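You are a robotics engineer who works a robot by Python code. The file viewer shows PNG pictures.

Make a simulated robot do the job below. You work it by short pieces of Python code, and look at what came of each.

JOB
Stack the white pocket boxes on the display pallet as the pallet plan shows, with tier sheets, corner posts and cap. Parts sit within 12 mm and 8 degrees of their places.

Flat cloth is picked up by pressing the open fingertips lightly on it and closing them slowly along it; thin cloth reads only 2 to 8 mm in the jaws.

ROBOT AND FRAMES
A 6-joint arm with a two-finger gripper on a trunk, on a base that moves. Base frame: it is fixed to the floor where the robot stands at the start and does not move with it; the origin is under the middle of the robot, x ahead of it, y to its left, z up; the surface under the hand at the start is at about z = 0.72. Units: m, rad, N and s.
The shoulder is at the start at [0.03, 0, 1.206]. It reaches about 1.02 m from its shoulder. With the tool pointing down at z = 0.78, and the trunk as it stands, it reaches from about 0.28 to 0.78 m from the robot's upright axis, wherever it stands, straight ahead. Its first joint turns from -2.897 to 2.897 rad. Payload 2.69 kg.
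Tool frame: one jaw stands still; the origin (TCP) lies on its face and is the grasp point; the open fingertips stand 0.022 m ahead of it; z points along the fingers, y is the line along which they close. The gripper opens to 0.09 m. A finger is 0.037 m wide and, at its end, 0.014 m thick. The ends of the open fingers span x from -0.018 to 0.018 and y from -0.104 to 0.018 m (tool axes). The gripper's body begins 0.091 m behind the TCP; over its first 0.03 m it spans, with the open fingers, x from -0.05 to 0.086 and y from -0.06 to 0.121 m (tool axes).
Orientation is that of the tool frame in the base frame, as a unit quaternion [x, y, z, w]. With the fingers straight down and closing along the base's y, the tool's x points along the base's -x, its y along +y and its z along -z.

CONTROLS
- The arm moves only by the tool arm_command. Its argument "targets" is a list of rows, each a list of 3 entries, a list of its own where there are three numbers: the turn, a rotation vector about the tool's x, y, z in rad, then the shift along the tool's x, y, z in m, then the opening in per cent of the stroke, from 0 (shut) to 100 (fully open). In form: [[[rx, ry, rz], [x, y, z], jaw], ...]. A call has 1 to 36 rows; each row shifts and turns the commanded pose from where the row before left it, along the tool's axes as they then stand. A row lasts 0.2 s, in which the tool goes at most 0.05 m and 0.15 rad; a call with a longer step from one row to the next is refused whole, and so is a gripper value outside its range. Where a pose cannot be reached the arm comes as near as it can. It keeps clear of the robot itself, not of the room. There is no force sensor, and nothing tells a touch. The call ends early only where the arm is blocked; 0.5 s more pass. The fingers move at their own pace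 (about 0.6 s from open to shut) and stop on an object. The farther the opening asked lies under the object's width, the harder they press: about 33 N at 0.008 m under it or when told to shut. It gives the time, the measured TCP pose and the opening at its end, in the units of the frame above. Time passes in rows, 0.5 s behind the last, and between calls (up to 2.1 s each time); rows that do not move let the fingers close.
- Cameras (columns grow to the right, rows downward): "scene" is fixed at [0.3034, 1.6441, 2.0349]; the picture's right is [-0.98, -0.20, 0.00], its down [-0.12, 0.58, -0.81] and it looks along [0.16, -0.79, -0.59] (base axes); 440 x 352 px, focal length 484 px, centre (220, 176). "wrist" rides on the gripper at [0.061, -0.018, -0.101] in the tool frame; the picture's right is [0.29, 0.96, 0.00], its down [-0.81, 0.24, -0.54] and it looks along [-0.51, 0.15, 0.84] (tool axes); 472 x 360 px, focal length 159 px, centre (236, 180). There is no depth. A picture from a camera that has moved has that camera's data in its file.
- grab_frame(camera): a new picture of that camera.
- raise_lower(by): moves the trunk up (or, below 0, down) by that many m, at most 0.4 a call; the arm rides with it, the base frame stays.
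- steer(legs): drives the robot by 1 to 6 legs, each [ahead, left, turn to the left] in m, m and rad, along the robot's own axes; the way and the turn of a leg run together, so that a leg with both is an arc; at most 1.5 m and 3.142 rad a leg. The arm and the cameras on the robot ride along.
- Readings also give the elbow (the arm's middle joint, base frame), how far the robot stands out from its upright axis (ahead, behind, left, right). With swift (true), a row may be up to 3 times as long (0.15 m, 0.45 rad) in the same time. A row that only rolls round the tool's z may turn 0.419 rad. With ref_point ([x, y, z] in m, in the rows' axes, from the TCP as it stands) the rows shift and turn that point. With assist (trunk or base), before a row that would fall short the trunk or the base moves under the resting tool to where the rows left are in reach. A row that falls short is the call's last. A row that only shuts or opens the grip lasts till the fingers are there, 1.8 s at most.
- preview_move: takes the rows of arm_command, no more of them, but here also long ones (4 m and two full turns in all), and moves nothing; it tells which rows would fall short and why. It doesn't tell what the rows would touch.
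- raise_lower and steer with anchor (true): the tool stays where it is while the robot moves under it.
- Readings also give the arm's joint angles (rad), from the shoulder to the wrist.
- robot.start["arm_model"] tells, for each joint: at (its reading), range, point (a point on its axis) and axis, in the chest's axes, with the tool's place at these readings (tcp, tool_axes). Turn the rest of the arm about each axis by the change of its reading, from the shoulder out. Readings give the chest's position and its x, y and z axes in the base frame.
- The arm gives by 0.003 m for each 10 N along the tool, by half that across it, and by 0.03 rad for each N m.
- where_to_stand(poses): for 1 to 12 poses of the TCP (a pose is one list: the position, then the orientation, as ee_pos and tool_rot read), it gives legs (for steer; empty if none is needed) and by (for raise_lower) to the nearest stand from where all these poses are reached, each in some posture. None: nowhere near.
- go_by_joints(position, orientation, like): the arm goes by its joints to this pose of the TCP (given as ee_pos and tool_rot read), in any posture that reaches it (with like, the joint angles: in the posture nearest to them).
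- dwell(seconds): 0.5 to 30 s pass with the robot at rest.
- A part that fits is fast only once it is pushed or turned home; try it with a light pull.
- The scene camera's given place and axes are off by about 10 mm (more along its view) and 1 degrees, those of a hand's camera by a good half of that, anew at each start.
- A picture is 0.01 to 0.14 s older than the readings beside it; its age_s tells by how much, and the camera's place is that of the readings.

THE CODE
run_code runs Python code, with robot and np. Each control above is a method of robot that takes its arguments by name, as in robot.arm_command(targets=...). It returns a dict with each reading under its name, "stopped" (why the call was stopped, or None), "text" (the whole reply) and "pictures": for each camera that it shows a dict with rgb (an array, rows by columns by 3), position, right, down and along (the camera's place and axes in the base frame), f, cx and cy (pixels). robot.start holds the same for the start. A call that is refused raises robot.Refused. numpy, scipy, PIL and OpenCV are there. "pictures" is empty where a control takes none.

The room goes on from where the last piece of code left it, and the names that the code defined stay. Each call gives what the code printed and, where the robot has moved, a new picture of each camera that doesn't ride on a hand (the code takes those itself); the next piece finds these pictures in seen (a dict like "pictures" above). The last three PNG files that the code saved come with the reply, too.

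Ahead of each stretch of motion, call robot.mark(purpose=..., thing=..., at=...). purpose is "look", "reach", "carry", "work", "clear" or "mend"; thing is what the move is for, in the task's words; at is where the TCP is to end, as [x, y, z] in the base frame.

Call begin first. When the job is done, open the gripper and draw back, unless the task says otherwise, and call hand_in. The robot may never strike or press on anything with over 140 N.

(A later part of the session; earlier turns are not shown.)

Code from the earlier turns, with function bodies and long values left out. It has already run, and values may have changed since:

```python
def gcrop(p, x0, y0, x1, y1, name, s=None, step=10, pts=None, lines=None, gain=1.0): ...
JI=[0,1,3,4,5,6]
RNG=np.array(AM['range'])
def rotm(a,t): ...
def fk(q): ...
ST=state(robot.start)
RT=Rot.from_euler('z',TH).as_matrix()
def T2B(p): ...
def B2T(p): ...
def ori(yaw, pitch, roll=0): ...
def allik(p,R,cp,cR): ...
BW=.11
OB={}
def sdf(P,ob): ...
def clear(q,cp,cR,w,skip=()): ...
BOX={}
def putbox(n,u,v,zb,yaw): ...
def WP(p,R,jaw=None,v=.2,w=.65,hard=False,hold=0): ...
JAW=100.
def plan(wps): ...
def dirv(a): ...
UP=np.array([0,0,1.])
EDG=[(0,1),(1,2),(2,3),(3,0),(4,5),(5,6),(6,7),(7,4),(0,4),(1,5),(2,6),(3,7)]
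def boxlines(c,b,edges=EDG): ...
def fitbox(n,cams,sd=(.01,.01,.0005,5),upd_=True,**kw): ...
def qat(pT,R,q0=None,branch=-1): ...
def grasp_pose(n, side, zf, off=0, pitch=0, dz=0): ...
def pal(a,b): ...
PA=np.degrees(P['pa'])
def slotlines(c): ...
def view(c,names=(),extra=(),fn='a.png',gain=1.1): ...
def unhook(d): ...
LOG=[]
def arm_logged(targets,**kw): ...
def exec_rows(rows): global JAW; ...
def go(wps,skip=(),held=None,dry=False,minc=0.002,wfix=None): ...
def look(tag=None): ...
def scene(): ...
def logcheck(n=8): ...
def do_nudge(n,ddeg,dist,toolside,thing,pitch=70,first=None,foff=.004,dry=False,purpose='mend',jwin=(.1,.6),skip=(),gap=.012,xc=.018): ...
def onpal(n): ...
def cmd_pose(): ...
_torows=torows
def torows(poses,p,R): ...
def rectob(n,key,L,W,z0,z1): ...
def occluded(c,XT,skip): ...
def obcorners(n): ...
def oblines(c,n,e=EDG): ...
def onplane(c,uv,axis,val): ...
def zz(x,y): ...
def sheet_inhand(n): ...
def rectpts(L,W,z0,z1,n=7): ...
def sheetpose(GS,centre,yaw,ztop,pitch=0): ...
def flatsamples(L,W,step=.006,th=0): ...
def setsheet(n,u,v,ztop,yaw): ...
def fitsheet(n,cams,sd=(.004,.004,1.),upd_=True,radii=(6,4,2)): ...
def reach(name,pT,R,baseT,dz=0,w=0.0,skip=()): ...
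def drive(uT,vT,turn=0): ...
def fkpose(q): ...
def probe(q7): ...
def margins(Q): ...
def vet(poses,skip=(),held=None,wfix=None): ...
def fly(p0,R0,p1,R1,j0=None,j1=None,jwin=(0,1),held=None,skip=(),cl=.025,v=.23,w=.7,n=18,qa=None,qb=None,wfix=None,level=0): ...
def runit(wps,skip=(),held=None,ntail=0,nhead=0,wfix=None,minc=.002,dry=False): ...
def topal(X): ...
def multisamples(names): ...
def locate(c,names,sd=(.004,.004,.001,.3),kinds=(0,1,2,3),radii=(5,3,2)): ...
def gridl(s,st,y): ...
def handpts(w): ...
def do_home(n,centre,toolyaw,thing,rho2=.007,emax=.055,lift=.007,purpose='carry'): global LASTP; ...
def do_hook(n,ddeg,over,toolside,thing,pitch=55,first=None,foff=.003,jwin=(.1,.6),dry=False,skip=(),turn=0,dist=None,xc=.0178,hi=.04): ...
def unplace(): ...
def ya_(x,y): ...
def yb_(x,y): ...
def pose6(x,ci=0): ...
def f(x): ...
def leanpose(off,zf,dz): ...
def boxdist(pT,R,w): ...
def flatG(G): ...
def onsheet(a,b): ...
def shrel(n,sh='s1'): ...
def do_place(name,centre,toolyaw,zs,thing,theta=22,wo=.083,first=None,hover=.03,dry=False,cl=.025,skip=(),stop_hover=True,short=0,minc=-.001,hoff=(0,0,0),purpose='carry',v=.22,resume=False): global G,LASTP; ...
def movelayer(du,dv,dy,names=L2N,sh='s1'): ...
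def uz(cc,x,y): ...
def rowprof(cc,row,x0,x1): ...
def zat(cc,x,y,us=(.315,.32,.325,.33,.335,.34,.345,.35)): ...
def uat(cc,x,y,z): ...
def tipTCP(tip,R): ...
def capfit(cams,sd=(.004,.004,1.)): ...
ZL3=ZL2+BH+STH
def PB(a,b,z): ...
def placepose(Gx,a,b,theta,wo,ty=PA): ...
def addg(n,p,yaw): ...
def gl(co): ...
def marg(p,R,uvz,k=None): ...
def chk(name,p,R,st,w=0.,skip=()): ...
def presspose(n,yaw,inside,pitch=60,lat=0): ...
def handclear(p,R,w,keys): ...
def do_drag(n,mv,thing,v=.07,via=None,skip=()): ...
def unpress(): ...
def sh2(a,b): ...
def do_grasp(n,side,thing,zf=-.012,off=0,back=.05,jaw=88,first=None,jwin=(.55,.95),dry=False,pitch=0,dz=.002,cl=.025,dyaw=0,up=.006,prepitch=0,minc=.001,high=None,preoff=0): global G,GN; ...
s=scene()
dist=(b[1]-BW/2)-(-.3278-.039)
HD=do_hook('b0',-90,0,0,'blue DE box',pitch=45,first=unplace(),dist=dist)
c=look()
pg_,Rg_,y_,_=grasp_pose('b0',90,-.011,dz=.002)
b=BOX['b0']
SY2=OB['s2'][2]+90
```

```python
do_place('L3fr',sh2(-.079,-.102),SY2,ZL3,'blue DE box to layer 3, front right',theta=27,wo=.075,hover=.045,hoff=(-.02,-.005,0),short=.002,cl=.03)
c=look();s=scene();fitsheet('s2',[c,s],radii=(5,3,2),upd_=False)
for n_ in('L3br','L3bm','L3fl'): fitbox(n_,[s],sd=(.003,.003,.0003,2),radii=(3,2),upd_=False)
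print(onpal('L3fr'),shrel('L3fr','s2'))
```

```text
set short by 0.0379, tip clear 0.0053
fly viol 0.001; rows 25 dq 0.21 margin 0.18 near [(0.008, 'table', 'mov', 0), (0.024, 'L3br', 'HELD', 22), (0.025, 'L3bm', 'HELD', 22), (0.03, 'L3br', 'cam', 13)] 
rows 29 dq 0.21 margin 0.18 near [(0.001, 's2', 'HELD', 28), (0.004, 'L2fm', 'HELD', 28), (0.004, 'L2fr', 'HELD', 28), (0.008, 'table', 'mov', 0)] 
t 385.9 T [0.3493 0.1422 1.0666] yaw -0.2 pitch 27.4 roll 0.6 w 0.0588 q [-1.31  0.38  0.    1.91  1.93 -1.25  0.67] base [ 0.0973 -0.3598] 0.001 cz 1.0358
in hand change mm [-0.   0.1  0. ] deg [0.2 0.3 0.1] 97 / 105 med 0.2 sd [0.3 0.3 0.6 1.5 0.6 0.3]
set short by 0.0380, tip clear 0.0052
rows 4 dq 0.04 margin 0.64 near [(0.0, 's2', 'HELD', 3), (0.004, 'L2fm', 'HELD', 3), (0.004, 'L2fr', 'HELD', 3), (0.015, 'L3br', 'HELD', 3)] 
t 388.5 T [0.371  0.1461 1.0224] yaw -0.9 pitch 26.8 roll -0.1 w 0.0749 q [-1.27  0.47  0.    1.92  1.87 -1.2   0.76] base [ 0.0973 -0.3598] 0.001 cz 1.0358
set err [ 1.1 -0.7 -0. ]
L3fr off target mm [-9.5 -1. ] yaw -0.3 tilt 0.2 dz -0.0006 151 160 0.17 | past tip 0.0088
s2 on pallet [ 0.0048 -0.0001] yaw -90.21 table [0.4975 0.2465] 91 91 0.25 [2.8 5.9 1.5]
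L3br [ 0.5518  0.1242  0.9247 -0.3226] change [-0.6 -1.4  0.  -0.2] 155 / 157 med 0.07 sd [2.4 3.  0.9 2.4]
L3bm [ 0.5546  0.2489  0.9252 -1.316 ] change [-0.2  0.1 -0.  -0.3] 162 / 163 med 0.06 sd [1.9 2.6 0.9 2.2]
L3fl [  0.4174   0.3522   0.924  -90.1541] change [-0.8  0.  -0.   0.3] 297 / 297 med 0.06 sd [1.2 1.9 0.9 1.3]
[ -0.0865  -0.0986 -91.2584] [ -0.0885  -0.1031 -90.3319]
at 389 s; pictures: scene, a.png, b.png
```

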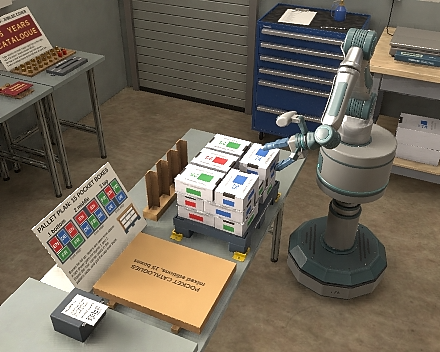

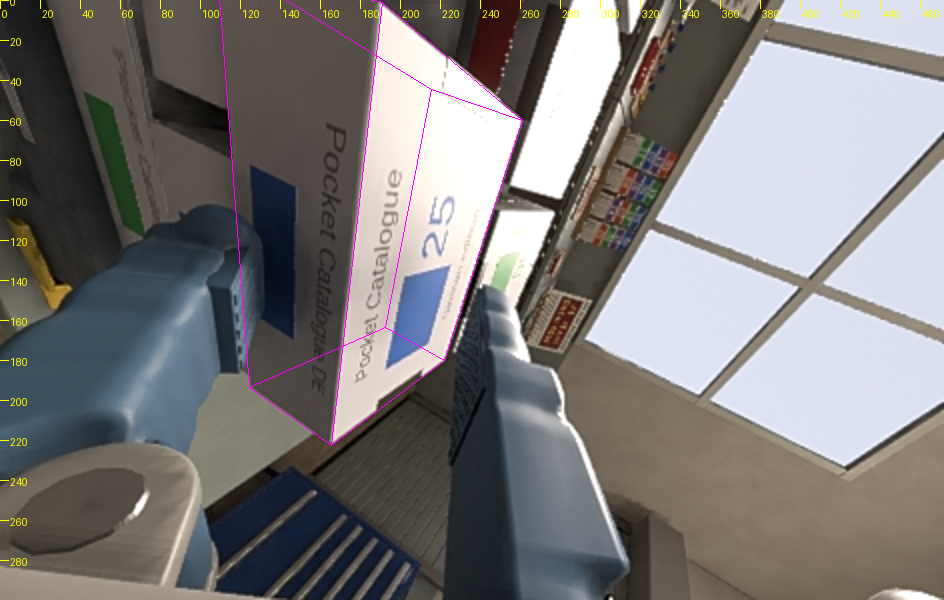

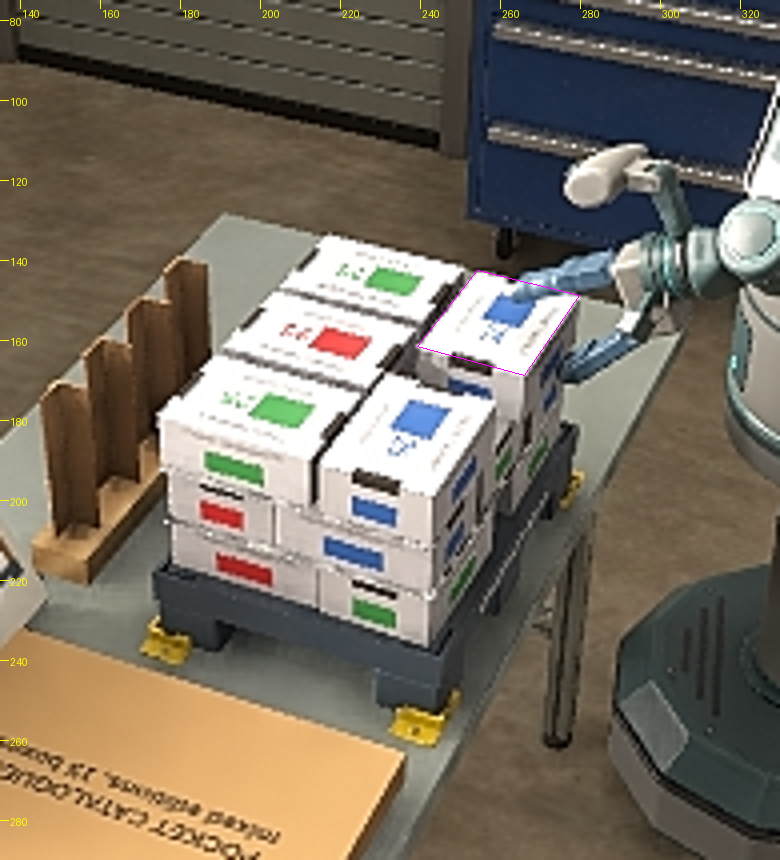

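```python
do_home('L3fr',sh2(-.078,-.103),SY2,'blue DE box of layer 3, front right: push it home',lift=.011)
c=look();s=scene();fitsheet('s2',[c,s],radii=(5,3,2),upd_=False)
L3N=['L3bl','L3bm','L3br','L3fl','L3fr']
for n_ in L3N: fitbox(n_,[s,c] if n_=='L3fr' else [s],sd=(.003,.003,.0003,2),radii=(3,2),upd_=n_=='L3fr');print(onpal(n_))
gcrop(s,160,115,290,245,'b.png',7,step=20,lines=oblines(s,'s2',EDG[4:8]),gain=.9)
```

```text
push 0.0105 at offset 0.000, advance 0.0183
rows 5 dq 0.02 margin 0.65 near [(0.016, 's2', 'mov', 3), (0.02, 'L2fr', 'mov', 0), (0.032, 'L2fm', 'mov', 3), (0.072, 's1', 'mov', 0)] 
t 389.9 T [0.3882 0.1482 1.0346] yaw -0.2 pitch 27.5 roll 0.2 w 0.0751 q [-1.24  0.45  0.    1.91  1.86 -1.18  0.72] base [ 0.0973 -0.3598] 0.001 cz 1.0358
err mm [-0.4  0.8  1.3]
L3fr [  0.4175   0.1482   0.9247 -90.7201] change [-0.1  1.  -0.5  0.1] 132 / 150 med 0.14 sd [0.5 0.4 0.5 0.3]
on pallet [ -0.0761  -0.0977 -91.1838]
s2 on pallet [ 0.0044 -0.0014] yaw -90.18 table [0.4971 0.2452] 102 102 0.23 [1.6 5.4 1.2]
L3bl [ 0.5569  0.3745  0.9259 -0.6435] change [ 0.5 -0.   0.   0.1] 250 / 252 med 0.1 sd [1.7 2.  0.9 1.7]
[ 0.0647  0.1275 -1.1896]
L3bm [ 0.555   0.2491  0.9252 -1.0654] change [ 0.3  0.3 -0.  -0.1] 162 / 166 med 0.07 sd [2.  2.6 0.9 2.1]
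[ 0.062   0.0017 -1.4694]
L3br [ 0.5533  0.1244  0.9246 -0.5101] change [ 0.9 -1.2  0.  -0.4] 157 / 158 med 0.07 sd [2.2 3.  0.9 2.5]
[ 0.0586 -0.1213 -0.6034]
L3fl [  0.4175   0.3521   0.924  -90.1065] change [-0.7 -0.1 -0.   0.4] 297 / 297 med 0.06 sd [1.2 1.9 0.9 1.3]
[ -0.0737   0.1063 -90.9228]
L3fr [  0.4174   0.1483   0.9248 -90.6685] change [-0.1  0.1  0.   0.1] 392 / 411 med 0.16 sd [0.5 0.5 0.4 0.4]
[ -0.0762  -0.0976 -91.1323]
at 390 s; pictures: scene, a.png, b.png
```

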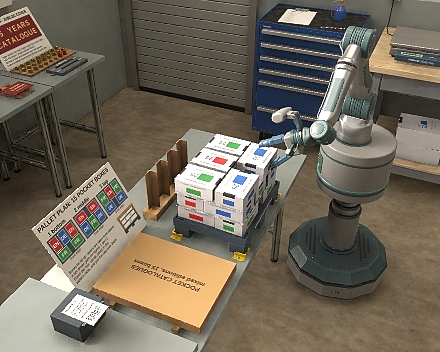

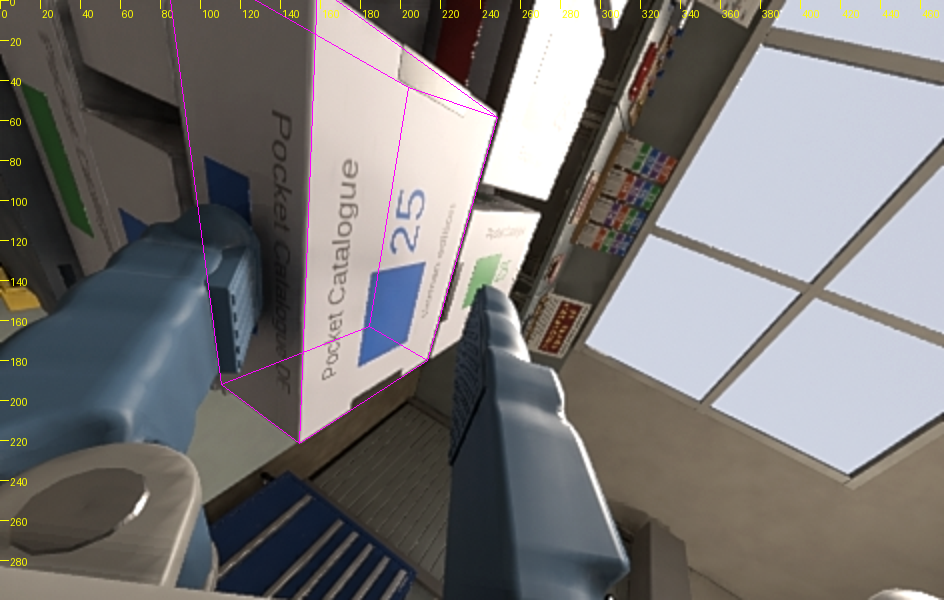

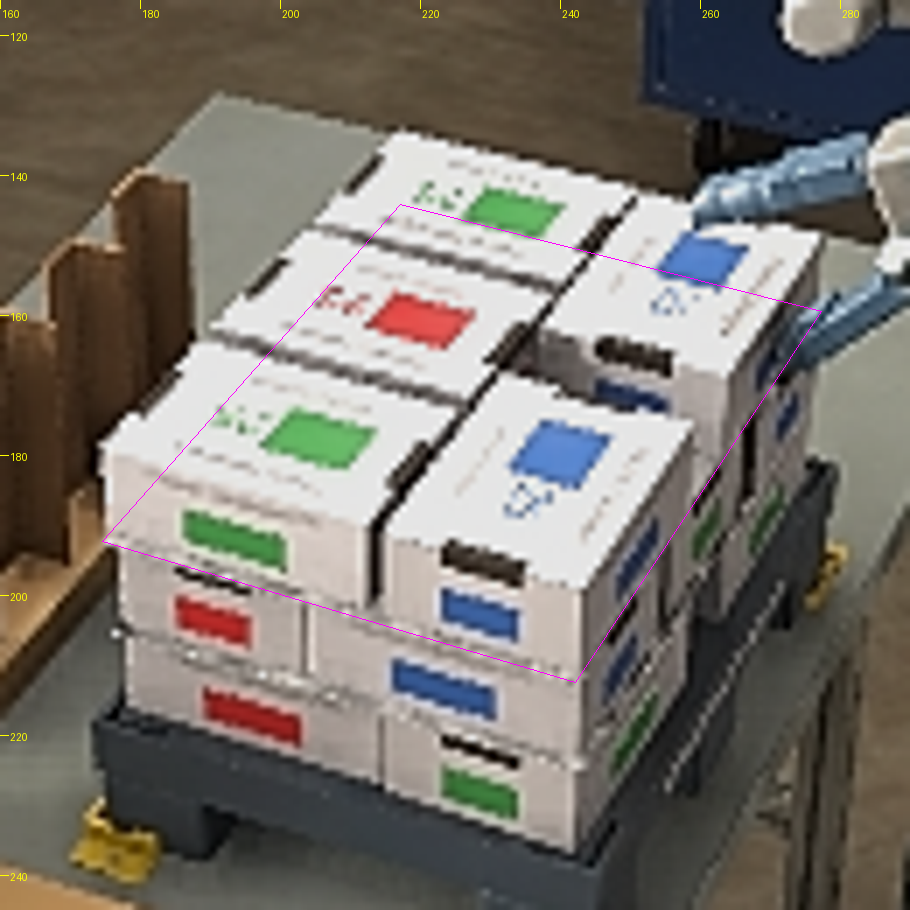

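```python
def margins(Q):
    Q=np.atleast_2d(Q);m=np.minimum(Q-RNG[:,0],RNG[:,1]-Q)[:,JI]
    return np.c_[m,np.where(Q[:,5]<0,Q[:,5]+1.825+.65*(Q[:,6]-1.57)**2,-Q[:,5]+1.825+.65*(Q[:,6]+1.57)**2)]
def chk(name,p,R,st,w=0.,skip=(),br=1):
    cp=T2B([st[0],st[1],1.206+st[2]]);s_=[q for q in allik(T2B(p),R,cp,ST['cR']) if q[5]*br>0]
    if not s_: print(name,'NO');return
    q=s_[0];print(name,np.round(q[JI],2),'m %.2f'%margins(q).min(),clear(q,cp,ST['cR'],w,skip)[:2]);return q
for E in((.09,.27,-.17),):
    chk('corner',np.r_[pal(.165,.21),.93],ori(-45,55),E)
    for i,ya in((0,90),(1,180),(2,90),(3,180),(3,90),(0,180)):
        chk('pick%d %d'%(i,ya),[.775,.11+.0848*i,.925],ori(ya,90),E,w=.012,skip=('posts',));chk('  lift',[.775,.11+.0848*i,1.02],ori(ya,90),E,w=.012,skip=('posts',))
    for n_,a,b_,ya in(('br',.12,-.195,90),('bl',.12,.195,270),('fl',-.12,.195,270),('fr',-.12,-.195,90)):
        chk('put '+n_,np.r_[pal(a,b_),.98],ori(ya,90),E,w=.012);chk('   hov',np.r_[pal(a,b_*1.1),1.03],ori(ya,90),E,w=.012)
    chk('cap pick',[.34,.686,.776],ori(0,0),E,w=.05,skip=('cap',));chk('cap put',np.r_[pal(0,.195),1.02],ori(-90,4),E,w=.035);chk('cap hov',np.r_[pal(0,.21),1.07],ori(-90,4),E,w=.035)
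```

```text
corner [-0.32  0.52  1.86 -0.87  0.82 -2.74] m 0.27 [(0.015, 's2', 'fix'), (0.018, 'L3bl', 'fix')]
pick0 90 [ 0.48  0.82  1.19  0.    1.13 -0.25] m 0.87 [(0.068, 'L3br', 'cam'), (0.105, 'L3bm', 'cam')]
  lift [ 0.48  0.75  1.05  0.    1.34 -0.25] m 0.67 [(0.128, 'L3br', 'mov'), (0.144, 's2', 'mov')]
pick1 180 [ 0.36  0.78  1.27  0.    1.1  -1.69] m 0.74 [(0.04, 'L3bm', 'top'), (0.042, 'L3br', 'top')]
  lift [ 0.36  0.7   1.14  0.    1.3  -1.69] m 0.54 [(0.122, 'L3bm', 'top'), (0.123, 'L3br', 'top')]
pick2 90 [0.23 0.76 1.29 0.   1.09 0.  ] m 0.92 [(0.065, 'L3bm', 'cam'), (0.075, 'L3bl', 'cam')]
  lift [0.23 0.69 1.17 0.   1.29 0.  ] m 0.72 [(0.126, 'L3bm', 'mov'), (0.128, 'L3bl', 'fix')]
pick3 180 [ 0.1   0.78  1.26  0.    1.1  -1.44] m 0.74 [(0.038, 'L3bl', 'top'), (0.046, 'L3bm', 'top')]
  lift [ 0.1   0.71  1.14  0.    1.3  -1.44] m 0.54 [(0.095, 'sign3', 'mov'), (0.103, 'sign2', 'mov')]
pick3 90 [0.1  0.78 1.27 0.   1.1  0.13] m 0.91 [(0.064, 'L3bl', 'cam'), (0.069, 'L3bm', 'cam')]
  lift [0.1  0.71 1.14 0.   1.3  0.13] m 0.71 [(0.107, 'sign3', 'fix'), (0.114, 'sign2', 'fix')]
pick0 180 [ 0.48  0.82  1.19  0.    1.13 -1.82] m 0.73 [(0.042, 'L3br', 'top'), (0.06, 'L3bm', 'top')]
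  lift [ 0.48  0.75  1.05  0.    1.34 -1.82] m 0.53 [(0.123, 'L3br', 'top'), (0.13, 'L3bm', 'top')]
put br [ 0.66  0.44  1.7   0.    1.   -0.42] m 0.87 [(0.003, 'L3br', 'fix'), (0.034, 's2', 'fix')]
   hov [ 0.69  0.41  1.6   0.    1.13 -0.45] m 0.88 [(0.039, 'L3br', 'fix'), (0.088, 's2', 'fix')]
put bl [-0.09  0.39  1.78  0.    0.97 -2.82] m 0.18 [(-0.002, 'L3bl', 'fix'), (0.034, 's2', 'fix')]
   hov [-0.12  0.35  1.69  0.    1.1  -2.78] m 0.22 [(0.036, 'L3bl', 'fix'), (0.087, 's2', 'fix')]
put fl [-0.34 -0.09  2.41  0.    0.82 -2.57] m 0.15 [(-0.005, 'L3fl', 'fix'), (0.033, 's2', 'fix')]
   hov [-0.39 -0.14  2.31  0.    0.98 -2.52] m 0.26 [(0.036, 'L3fl', 'fix'), (0.086, 's2', 'fix')]
put fr [ 0.96  0.    2.31  0.    0.83 -0.72] m 0.25 [(0.006, 'L3fr', 'fix'), (0.036, 's2', 'fix')]
   hov [ 1.   -0.04  2.2   0.    0.98 -0.76] m 0.36 [(0.041, 'L3fr', 'fix'), (0.089, 's2', 'fix')]
cap pick [-1.37  1.19  2.01 -1.53  1.57 -1.52] m 0.26 [(-0.014, 'table', 'mov'), (0.045, 'battens', 'mov')]
cap put [-0.58  0.72  1.79 -0.82  1.95 -2.02] m 0.00 [(-0.013, 'L3bl', 'mov'), (-0.0, 'L3fl', 'mov')]
cap hov [-0.6   0.65  1.74 -0.84  2.04 -2.1 ] m -0.03 [(0.033, 'L3bl', 'mov'), (0.035, 'L3fl', 'mov')]
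at 390 s; pictures: none, as the robot has not moved
```

```python
for n_ in ('L3bl','L3bm','L3br','L3fl'): fitbox(n_,[s],sd=(.002,.002,.0001,1),radii=(3,2))
setsheet('s2',*pal(.0043,.0025),ZL3,PA-90-.6)
EST=(.09,.27)
bT=B2T(np.r_[ST['base'][:2],0]);sh_=np.array([bT[0]-EST[0],bT[1]-EST[1],0])
Rc=ori(PA-45,55);pc=np.r_[pal(.168,.216),1.07];pre=pc+sh_
h=B2T(ST['p']);d=dirv(SY2);up1=h-d*.03+UP*.10
qa=qat(up1,ST['R'],ST['q']);qb=qat(pre,Rc,branch=1);print(np.round(qa,2),np.round(qb,2))
for s_ in np.linspace(0,1,11):
    q=qa+(qb-qa)*s_;t_,R_,_,_=fk(q);print(np.round(B2T(ST['cp']+ST['cR']@t_),3),np.round(B2T(R_[:,2]),2),clear(q,ST['cp'],ST['cR'],0)[0])
```

```text
L3bl [ 0.5568  0.3745  0.9259 -0.6641] change [ 0.4 -0.   0.   0.1] 250 / 252 med 0.1 sd [1.6 1.7 0.3 1.5]
L3bm [ 0.555   0.249   0.9252 -1.0464] change [ 0.2  0.3 -0.  -0. ] 162 / 166 med 0.07 sd [1.9 2.3 0.3 1.8]
L3br [ 0.5533  0.1245  0.9246 -0.3854] change [ 0.9 -1.1  0.  -0.2] 156 / 157 med 0.07 sd [2.1 2.7 0.3 2.1]
L3fl [  0.4175   0.3521   0.924  -90.1375] change [-0.7 -0.1 -0.   0.3] 297 / 297 med 0.06 sd [1.2 1.6 0.3 1.2]
[-1.29  0.32  0.    1.81  1.97 -1.29  0.5 ] [-0.33  0.35  0.    1.7  -0.7   1.05 -3.02]
[0.358 0.149 1.134] [ 0.89  0.   -0.46] (0.13, 'L3fr', 'mov')
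[0.411 0.203 1.162] [ 0.91  0.24 -0.35] (0.152, 'L3fr', 'mov')
[0.447 0.247 1.185] [ 0.85  0.45 -0.26] (0.149, 'L3fr', 'cam')
[0.47  0.276 1.194] [ 0.75  0.62 -0.24] (0.142, 'L3fr', 'cam')
[0.487 0.286 1.184] [ 0.63  0.73 -0.28] (0.146, 'L3fr', 'cam')
[0.505 0.272 1.157] [ 0.51  0.75 -0.41] (0.118, 'L3fr', 'top')
[0.53  0.231 1.118] [ 0.44  0.69 -0.58] (0.088, 'L3fr', 'top')
[0.562 0.163 1.079] [ 0.4   0.52 -0.75] (0.073, 'L3br', 'fix')
[0.6   0.068 1.052] [ 0.41  0.26 -0.88] (0.044, 'L3br', 'fix')
[ 0.637 -0.045  1.047] [ 0.42 -0.06 -0.91] (0.108, 'L3br', 'mov')
[ 0.666 -0.166  1.07 ] [ 0.41 -0.4  -0.82] (0.186, 'L3br', 'cam')
at 390 s; pictures: none, as the robot has not moved
```

```python
pc=np.r_[pal(.175,.222),1.05];pre=pc+sh_
first=[WP(h-d*.018+UP*.012,ST['R'],JAW,v=.12)]
robot.mark(purpose='clear',thing='blue DE box of layer 3',at=T2B(pre).tolist())
runit(first+fly(B2T(first[-1]['p']),ST['R'],pre,Rc,JAW,0,(.25,.8),cl=.035),minc=-.002)
hT=B2T(ST['p']);P_,lab=handpts(0);X=(P_@ST['R'].T+ST['p'])@RT;print('lowest hand point',X[:,2].min());assert X[:,2].min()>1.015
robot.mark(purpose='reach',thing='second tier sheet: drive to where its back corner and the posts are in reach',at=T2B(pc).tolist())
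drive(*EST)
c=look();s=scene()
for n_ in('L3bl','L3fl','L3bm'): fitbox(n_,[c],sd=(.003,.003,.0005,2),upd_=False,radii=(5,3,2))
view(c,['L3bl','L3fl'],oblines(c,'s2',EDG[4:8])+oblines(c,'s1',EDG[4:8])+slotlines(c),gain=1.)
```

```text
fly viol 0.000; rows 13 dq 0.13 margin 0.43 near [(0.012, 'L3fr', 'mov', 0), (0.027, 's2', 'mov', 0), (0.029, 'L2fr', 'mov', 0), (0.039, 'L2fm', 'mov', 0)] 
t 393.0 T [ 0.674  -0.1595  1.0508] yaw -44.5 pitch 55.2 roll 0.1 w 0.0 q [-0.34  0.38  0.    1.71  2.43 -1.03  0.16] base [ 0.0973 -0.3598] 0.001 cz 1.0365
err mm [0.7 0.3 0.8]
lowest hand point 1.0261717466393694
t 396.6 T [0.6638 0.4755 1.0502] yaw -44.3 pitch 55.1 roll 0.2 w 0.0 q [-0.34  0.38  0.    1.71  2.43 -1.03  0.16] base [0.0901 0.2738] -0.0 cz 1.0354
L3bl [ 0.5587  0.3717  0.9233 -0.6868] change [ 1.8 -2.9 -2.6 -0. ] 56 / 56 med 0.03 sd [1.8 3.3 1.9 1.4]
L3fl [  0.4189   0.3538   0.9239 -89.4601] change [ 1.3  1.7 -0.1  0.7] 43 / 43 med 0.08 sd [2.3 3.5 1.5 2. ]
L3bm [ 0.5586  0.2512  0.9249 -0.9341] change [ 3.6  2.2 -0.2  0.1] 74 / 74 med 0.06 sd [2.8 4.  2.  1.8]
at 397 s; pictures: scene, a.png
```

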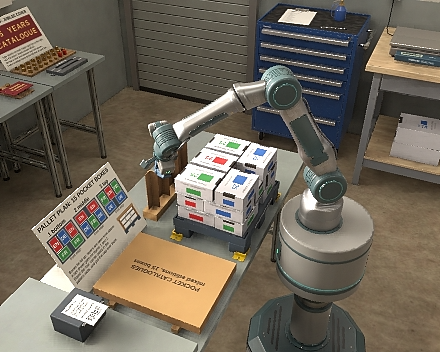

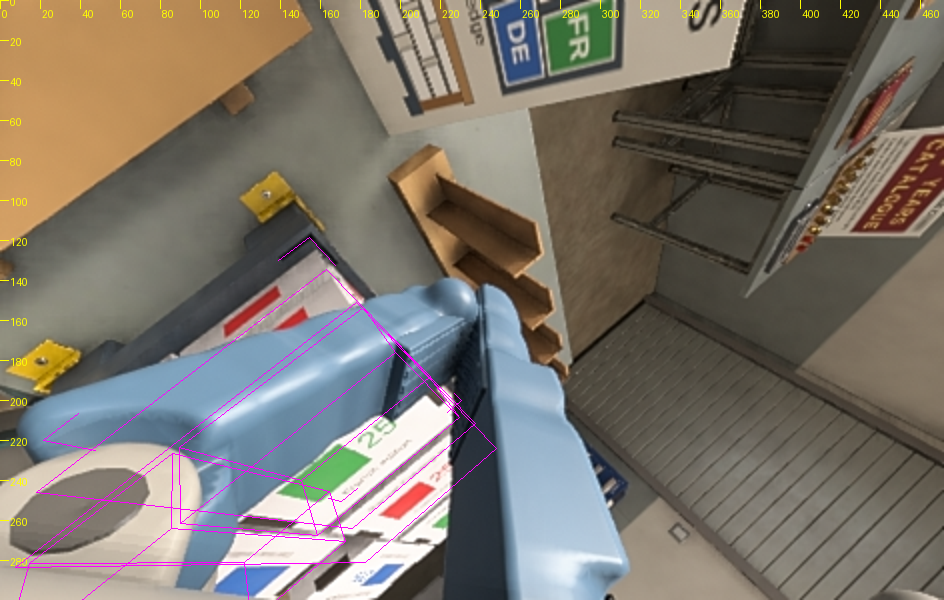

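```python
nc=dirv(PA+45);cpt=np.array([-.0178,.007,-.003])
corner=np.r_[pal(.1422,.1871),ZL3-.0015]
pcn=corner+nc*.013-B2T(Rc@cpt);print(pcn)
robot.mark(purpose='mend',thing='second tier sheet: push its corner in, with layer 3 on it',at=T2B(pcn-nc*.019).tolist())
runit([WP(pcn+nc*.008+UP*.04,Rc,0,v=.2),WP(pcn,Rc,0,v=.1)])
c=look();s=scene()
for n_ in('L3bl','L2bl','L1bl'): fitbox(n_,[c],sd=(.003,.003,.0005,2),upd_=False,radii=(5,3,2))
gcrop(c,100,90,340,300,'a.png',5,step=20,gain=1.)
gcrop(c,100,90,340,300,'b.png',5,step=20,lines=oblines(c,'s2',EDG[4:8])+oblines(c,'s1',EDG[4:8])+slotlines(c)+boxlines(c,BOX['L3bl']),gain=1.)
```

```text
[0.6522 0.4595 0.9172]
rows 6 dq 0.07 margin 0.45 near [(0.015, 's2', 'fix', 4), (0.017, 'L3bl', 'fix', 5), (0.022, 'L2bl', 'mov', 5), (0.032, 's1', 'mov', 5)] 
t 399.0 T [0.6533 0.4598 0.9158] yaw -44.3 pitch 55.1 roll 0.2 w 0.0 q [-0.33  0.52  0.    1.89  2.24 -0.79  0.45] base [0.0901 0.2735] -0.0 cz 1.0354
err mm [ 1.1  0.3 -1.4]
L3bl [ 0.5591  0.3731  0.9244 -1.0316] change [ 2.3 -1.4 -1.5 -0.4] 42 / 42 med 0.05 sd [3.1 3.1 1.3 2.3]
L2bl [ 0.5761  0.3511  0.8651 90.9637] change [2.3 0.8 0.3 0.1] 41 / 43 med 0.17 sd [2.9 2.3 1.7 1.6]
L1bl [0.5513 0.371  0.805  0.193 ] change [0. 0. 0. 0.] 0 / 0 med 9 sd [9.  9.  1.5 6. ]
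at 399 s; pictures: scene, a.png, b.png
```

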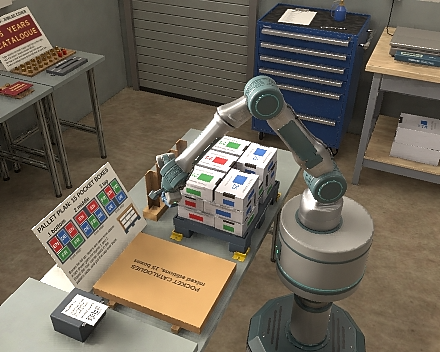

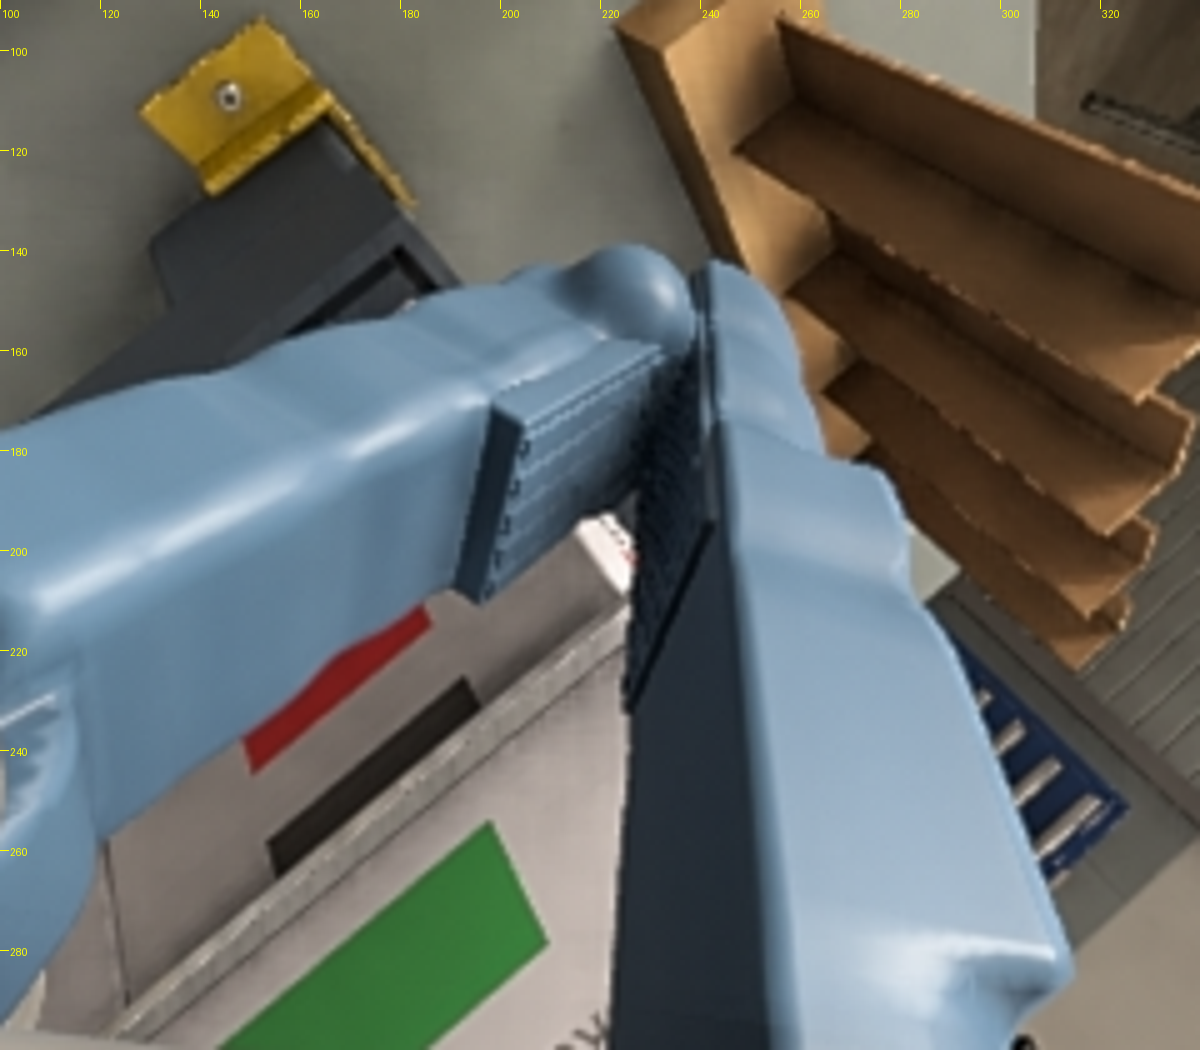

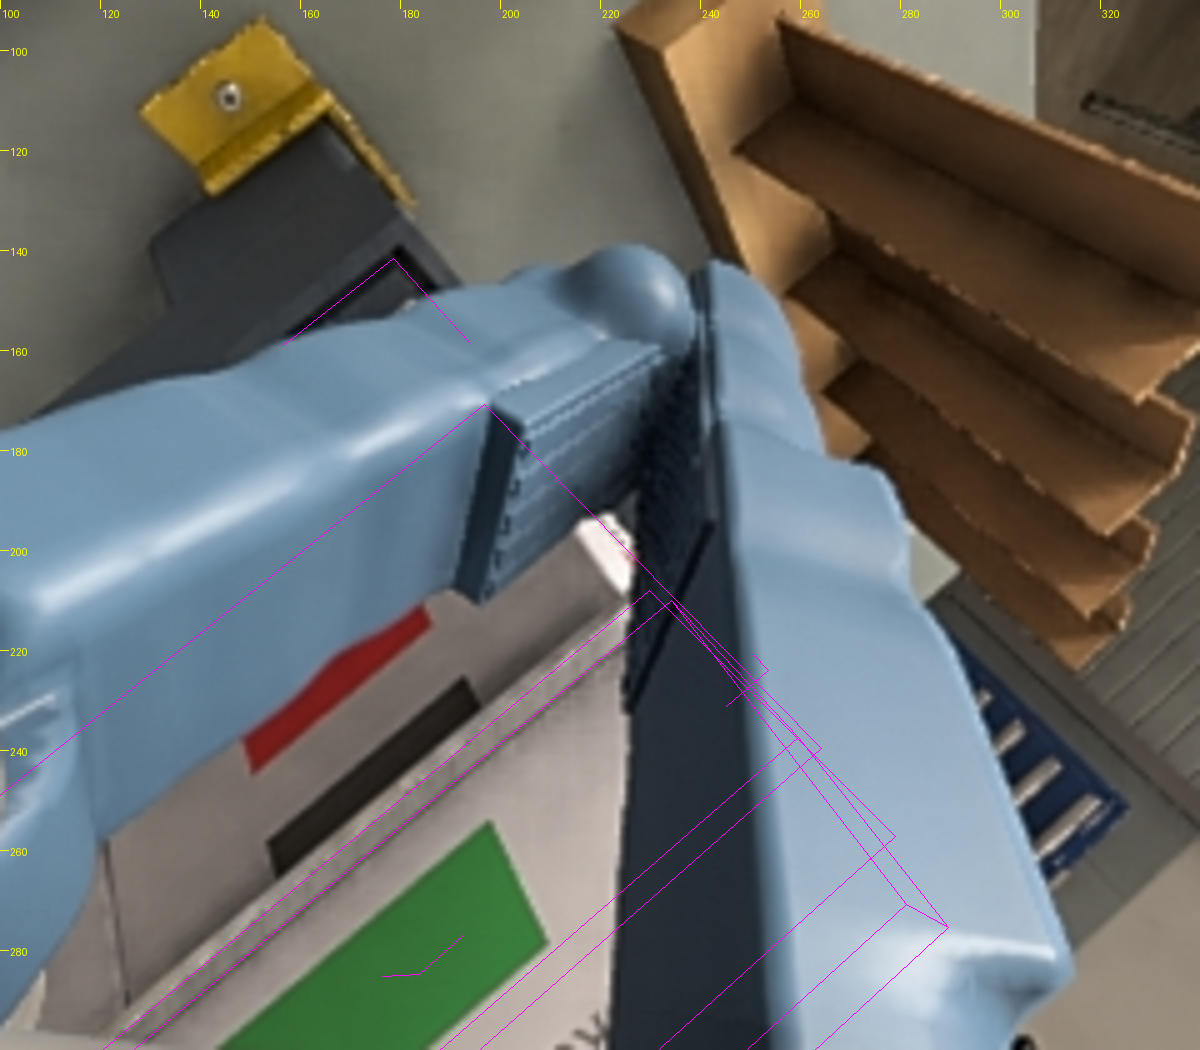

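```python
sB=s;before={n_:fitbox(n_,[sB],sd=(.003,.003,.00005,2),radii=(3,2),upd_=False)[0] for n_ in L3N}
h=B2T(ST['p']);p1=h-nc*.0205;hB=h.copy()
exec_rows(torows(plan([WP(h-nc*.009,ST['R'],0,v=.05),WP(p1,ST['R'],0,v=.022)]),ST['p'],ST['R']))
c=look();s=scene();print('moved along normal',(hB-B2T(ST['p']))@nc)
def layerdelta(names,before,s):
    A_=[];y_=[]
    for n_ in names:
        x_=fitbox(n_,[s],sd=(.004,.004,.00005,2),radii=(4,3,2),upd_=False)[0];r_=before[n_][:2]-pal(0,0);dl=x_[:2]-before[n_][:2]
        A_+=[[1,0,-r_[1]],[0,1,r_[0]]];y_+=list(dl)
    o=np.linalg.lstsq(np.array(A_),np.array(y_),rcond=None)[0];print('layer shift mm',np.round(o[:2]*1000,1),'turn %.2f'%np.degrees(o[2]));return o
o=layerdelta(L3N,before,s)
gcrop(c,100,90,340,300,'a.png',4,step=20,lines=oblines(c,'s2',EDG[4:8])+slotlines(c),gain=1.)
```

```text
L3bl [ 0.5571  0.3737  0.9259 -1.0331] change [ 0.3 -0.8  0.  -0.4] 221 / 224 med 0.1 sd [1.9 1.8 0.1 2. ]
L3bm [ 0.5548  0.2495  0.9252 -0.4249] change [-0.2  0.5 -0.   0.6] 139 / 143 med 0.08 sd [2.2 2.7 0.1 2.8]
L3br [0.5534 0.1245 0.9246 0.043 ] change [ 0.1 -0.  -0.   0.4] 124 / 125 med 0.09 sd [2.5 3.1 0.1 3.1]
L3fl [  0.4175   0.3521   0.924  -90.1272] change [-0.  0. -0.  0.] 296 / 296 med 0.06 sd [1.2 1.6 0.1 1.3]
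L3fr [  0.4155   0.1487   0.9248 -90.4577] change [-1.9  0.4 -0.   0.2] 262 / 262 med 0.06 sd [1.4 2.2 0.1 1.5]
t 400.2 T [0.6411 0.449  0.9176] yaw -43.9 pitch 55.0 roll 0.6 w 0.0 q [-0.32  0.48  0.    1.96  2.22 -0.77  0.48] base [0.0901 0.2735] -0.0 cz 1.0356
moved along normal 0.017765462448800173
L3bl [ 0.5561  0.3733  0.9259 -1.0735] change [-0.7 -1.3 -0.  -0.4] 206 / 212 med 0.1 sd [2.  1.9 0.1 2.1]
L3bm [ 0.5549  0.2487  0.9252 -1.3249] change [-0.1 -0.4  0.  -0.3] 127 / 132 med 0.09 sd [2.4 3.  0.1 2.9]
L3br [ 0.554   0.124   0.9246 -0.7776] change [ 0.7 -0.5  0.  -0.4] 110 / 111 med 0.07 sd [2.7 3.5 0.1 3.3]
L3fl [  0.4174   0.3521   0.924  -90.1855] change [-0.1 -0.  -0.  -0. ] 298 / 298 med 0.06 sd [1.2 1.6 0.1 1.3]
L3fr [  0.4155   0.1487   0.9248 -90.4289] change [-1.8  0.4 -0.   0.2] 263 / 263 med 0.06 sd [1.4 2.2 0.1 1.5]
layer shift mm [-0.1 -0.4] turn 0.08
at 400 s; pictures: scene, a.png
```

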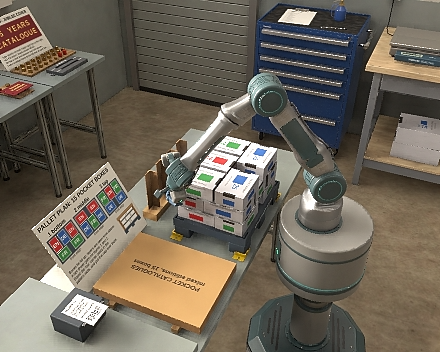

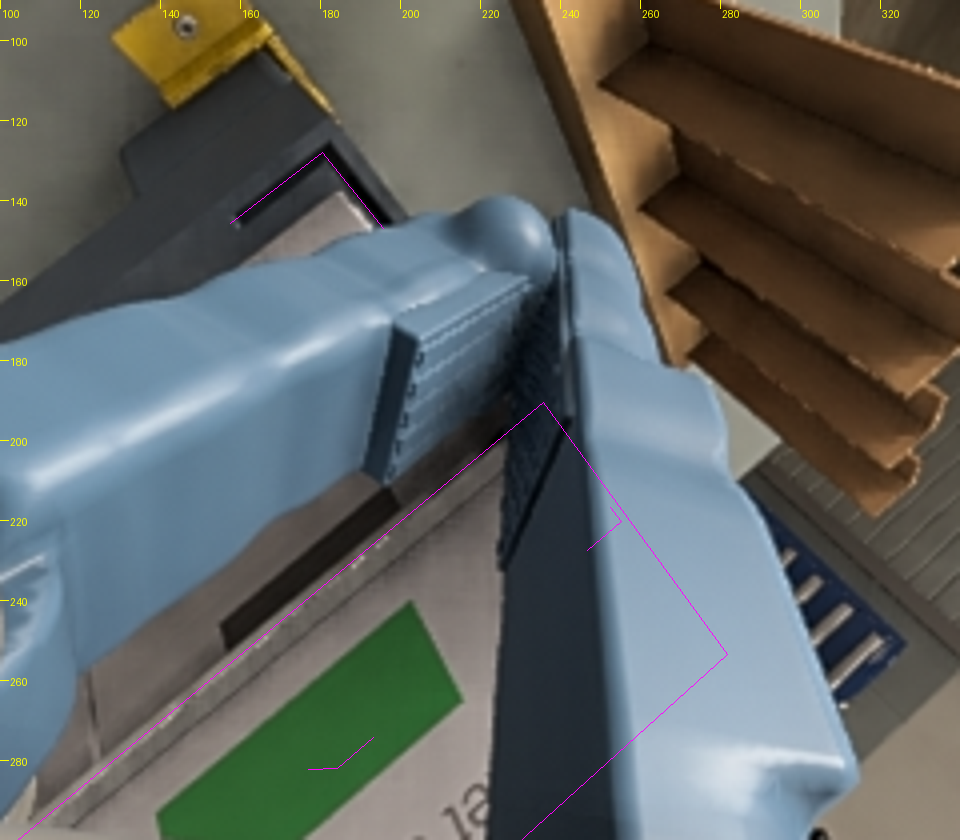

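```python
print('corner in tool axes',ST['R'].T@(T2B(corner+[.002,0,0])-ST['p']))
h=B2T(ST['p']);p1=h-nc*.005
exec_rows(torows(plan([WP(p1,ST['R'],0,v=.015)]),ST['p'],ST['R']))
c=look();s=scene();print('moved along normal',(hB-B2T(ST['p']))@nc)
o=layerdelta(L3N,before,s)
gcrop(c,100,90,340,300,'a.png',4,step=20,lines=oblines(c,'s2',EDG[4:8])+slotlines(c),gain=1.)
```

```text
corner in tool axes [-0.013   0.0079 -0.0012]
t 401.0 T [0.637  0.4477 0.9173] yaw -43.5 pitch 55.1 roll 0.7 w 0.0 q [-0.32  0.48  0.    1.98  2.21 -0.76  0.48] base [0.0902 0.2736] 0.001 cz 1.0365
moved along normal 0.02119823594197016
L3bl [ 0.5564  0.3736  0.9259 -0.6828] change [-0.4 -1.  -0.  -0. ] 203 / 205 med 0.08 sd [2.  2.  0.1 2.1]
L3bm [ 0.555   0.2489  0.9252 -1.0113] change [ 0.  -0.1  0.   0. ] 120 / 125 med 0.07 sd [2.4 3.  0.1 2.8]
L3br [ 0.5536  0.1238  0.9246 -0.8877] change [ 0.4 -0.7  0.  -0.5] 118 / 119 med 0.09 sd [2.6 3.4 0.1 3.2]
L3fl [  0.4173   0.352    0.924  -90.1612] change [-0.2 -0.1 -0.  -0. ] 299 / 299 med 0.05 sd [1.2 1.6 0.1 1.3]
L3fr [  0.4152   0.1485   0.9248 -90.3552] change [-2.1  0.2 -0.   0.3] 263 / 263 med 0.06 sd [1.4 2.2 0.1 1.5]
layer shift mm [-0.1 -0.4] turn 0.04
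at 401 s; pictures: scene, a.png
```

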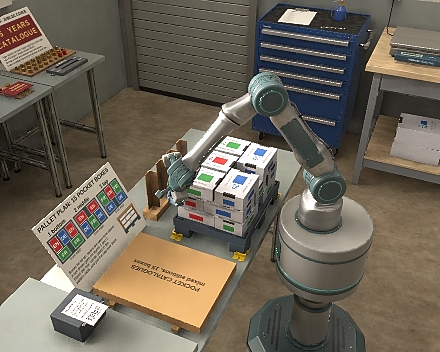

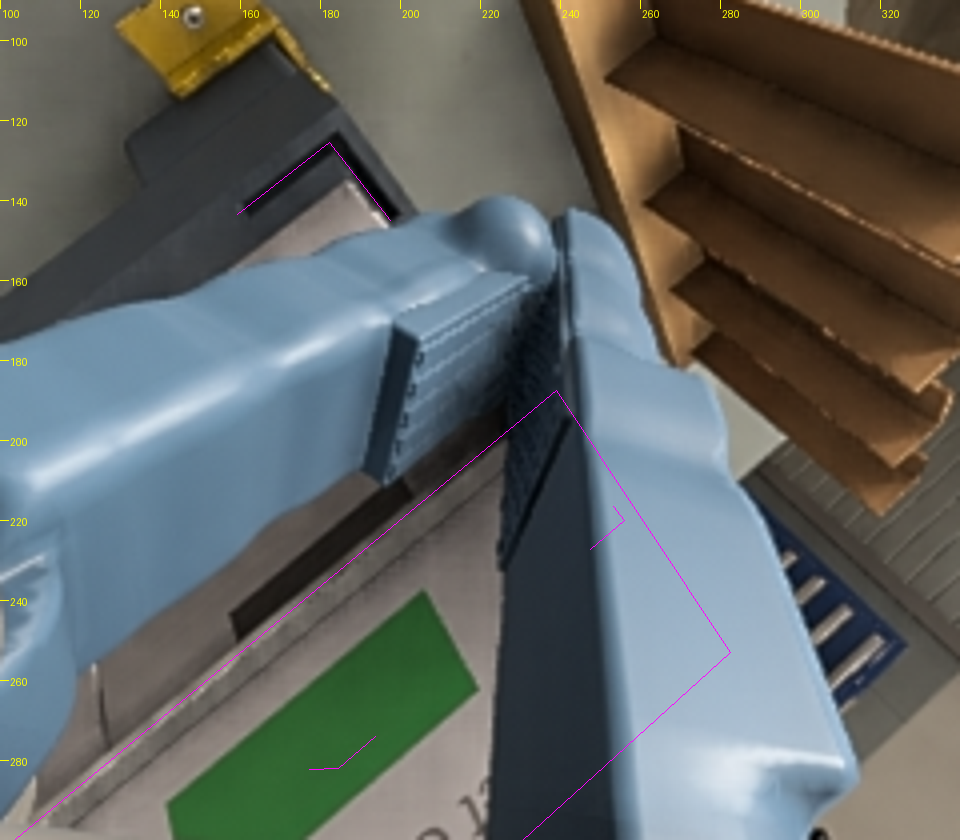

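```python
Rb2=RT@rotm(dirv(90),np.radians(2.5))@RT.T@ori(PA-90-.5,55)
pb2=np.r_[pal(.1425+.002+.0165+.011,.156),ZL3+.005]
h=B2T(ST['p']);robot.mark(purpose='mend',thing='second tier sheet: push its back edge in, with layer 3 on it',at=T2B(pb2-[.017,0,0]).tolist())
wps=[WP(h+nc*.016,ST['R'],0,v=.08),WP(np.r_[pal(.180,.200),.926],ori(-72,55),0,v=.1,w=.55),WP(pb2+[.005,.015,0],Rb2,0,v=.1,w=.55),WP(pb2,Rb2,0,v=.06)]
poses=plan(wps);vet(poses[1:])
for p,R_,j in poses:
    P_,lab=handpts(0);X=(P_@R_.T+p)@RT;print(topal(p),[round(float(sdf(X,OB[k]).min()),3) for k in('s2','L3bl','L2bl','posts')])
```

```text
rows 10 dq 0.09 margin 0.27 near [(0.011, 'L3bl', 'mov', 9), (0.012, 's2', 'mov', 0), (0.017, 'L2bl', 'mov', 9), (0.031, 's1', 'mov', 0)] 
[0.1512 0.2045] [0.007, 0.006, 0.01, 0.099]
[0.1592 0.2091] [0.012, 0.013, 0.018, 0.095]
[0.1643 0.2071] [0.013, 0.015, 0.021, 0.088]
[0.1693 0.2048] [0.015, 0.017, 0.023, 0.082]
[0.1743 0.2026] [0.018, 0.019, 0.026, 0.076]
[0.1782 0.1989] [0.021, 0.021, 0.028, 0.07]
[0.1792 0.1916] [0.02, 0.02, 0.026, 0.066]
[0.1782 0.1819] [0.019, 0.017, 0.024, 0.065]
[0.1767 0.172 ] [0.017, 0.016, 0.022, 0.066]
[0.1739 0.1615] [0.014, 0.013, 0.019, 0.069]
[0.172 0.156] [0.012, 0.011, 0.017, 0.071]
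at 401 s; pictures: none, as the robot has not moved
```

```python
del LOG[-2:]
p0c,R0c=cmd_pose();print('cmd-meas',np.round(B2T(p0c-ST['p'])*1000,1))
exec_rows(_torows(poses,p0c,R0c))
c=look();s=scene();print(topal(ST['p']),B2T(ST['p']))
for n_ in('L3bl','L2bl','L1bl','L3bm','L2br','L1bm'): fitbox(n_,[c],sd=(.003,.003,.0005,1),upd_=False,radii=(5,3,2))
before={n_:fitbox(n_,[s],sd=(.003,.003,.00005,2),radii=(3,2),upd_=False)[0] for n_ in L3N};sB=s
gcrop(c,150,120,380,300,'a.png',5,step=20,gain=.9)
gcrop(c,150,120,380,300,'b.png',5,step=20,lines=oblines(c,'s2',EDG[4:8])+oblines(c,'s1',EDG[4:8])+slotlines(c),gain=.9)
```

```text
cmd-meas [-1.9 -4.9 -0.7]
t 403.6 T [0.6629 0.405  0.9301] yaw -93.7 pitch 54.9 roll -4.3 w 0.0 q [-0.2   0.69  0.    1.54  2.59 -1.29  0.69] base [0.0901 0.2735] -0.0 cz 1.036
[0.1709 0.1564] [0.6624 0.4043 0.9298]
L3bl [ 0.5572  0.3712  0.9242 -0.9053] change [ 0.4 -3.3 -1.8 -0.2] 105 / 105 med 0.11 sd [1.  0.5 0.5 0.6]
L2bl [ 0.5717  0.3498  0.8647 92.725 ] change [-2.1 -0.5 -0.1  1.9] 46 / 53 med 0.1 sd [1.9 0.8 1.4 1.4]
L1bl [0.5516 0.3708 0.8051 0.6109] change [ 0.3 -0.2  0.1  0.4] 62 / 63 med 0.11 sd [1.1 1.1 1.6 0.7]
L3bm [ 0.5558  0.2493  0.9247 -1.3152] change [ 0.8  0.3 -0.5 -0.3] 92 / 92 med 0.13 sd [2.4 6.6 1.4 0.9]
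L2br [ 0.5773  0.1498  0.8697 88.1219] change [ 3.  10.1  4.4 -0.5] 130 / 130 med 0.08 sd [ 4.3 14.8  5.3  1. ]
L1bm [0.5499 0.2455 0.805  0.7981] change [ 0.4 -0.6  0.   0.2] 72 / 75 med 0.07 sd [1.1 3.9 1.5 1.5]
L3bl [ 0.5566  0.3733  0.9259 -0.7417] change [-0.3 -1.3  0.  -0.1] 250 / 251 med 0.06 sd [1.6 1.6 0.1 1.6]
L3bm [ 0.5546  0.2486  0.9252 -1.2809] change [-0.3 -0.5  0.  -0.2] 166 / 167 med 0.06 sd [1.9 2.3 0.1 2.2]
L3br [ 0.5531  0.124   0.9246 -0.4677] change [-0.2 -0.5  0.  -0.1] 157 / 158 med 0.08 sd [2.2 2.7 0.1 2.5]
L3fl [  0.4173   0.352    0.924  -90.2411] change [-0.2 -0.1  0.  -0.1] 296 / 297 med 0.05 sd [1.2 1.6 0.1 1.3]
L3fr [  0.4153   0.1486   0.9248 -90.4025] change [-2.1  0.3 -0.   0.3] 261 / 261 med 0.06 sd [1.4 2.2 0.1 1.5]
at 404 s; pictures: scene, a.png, b.png
```

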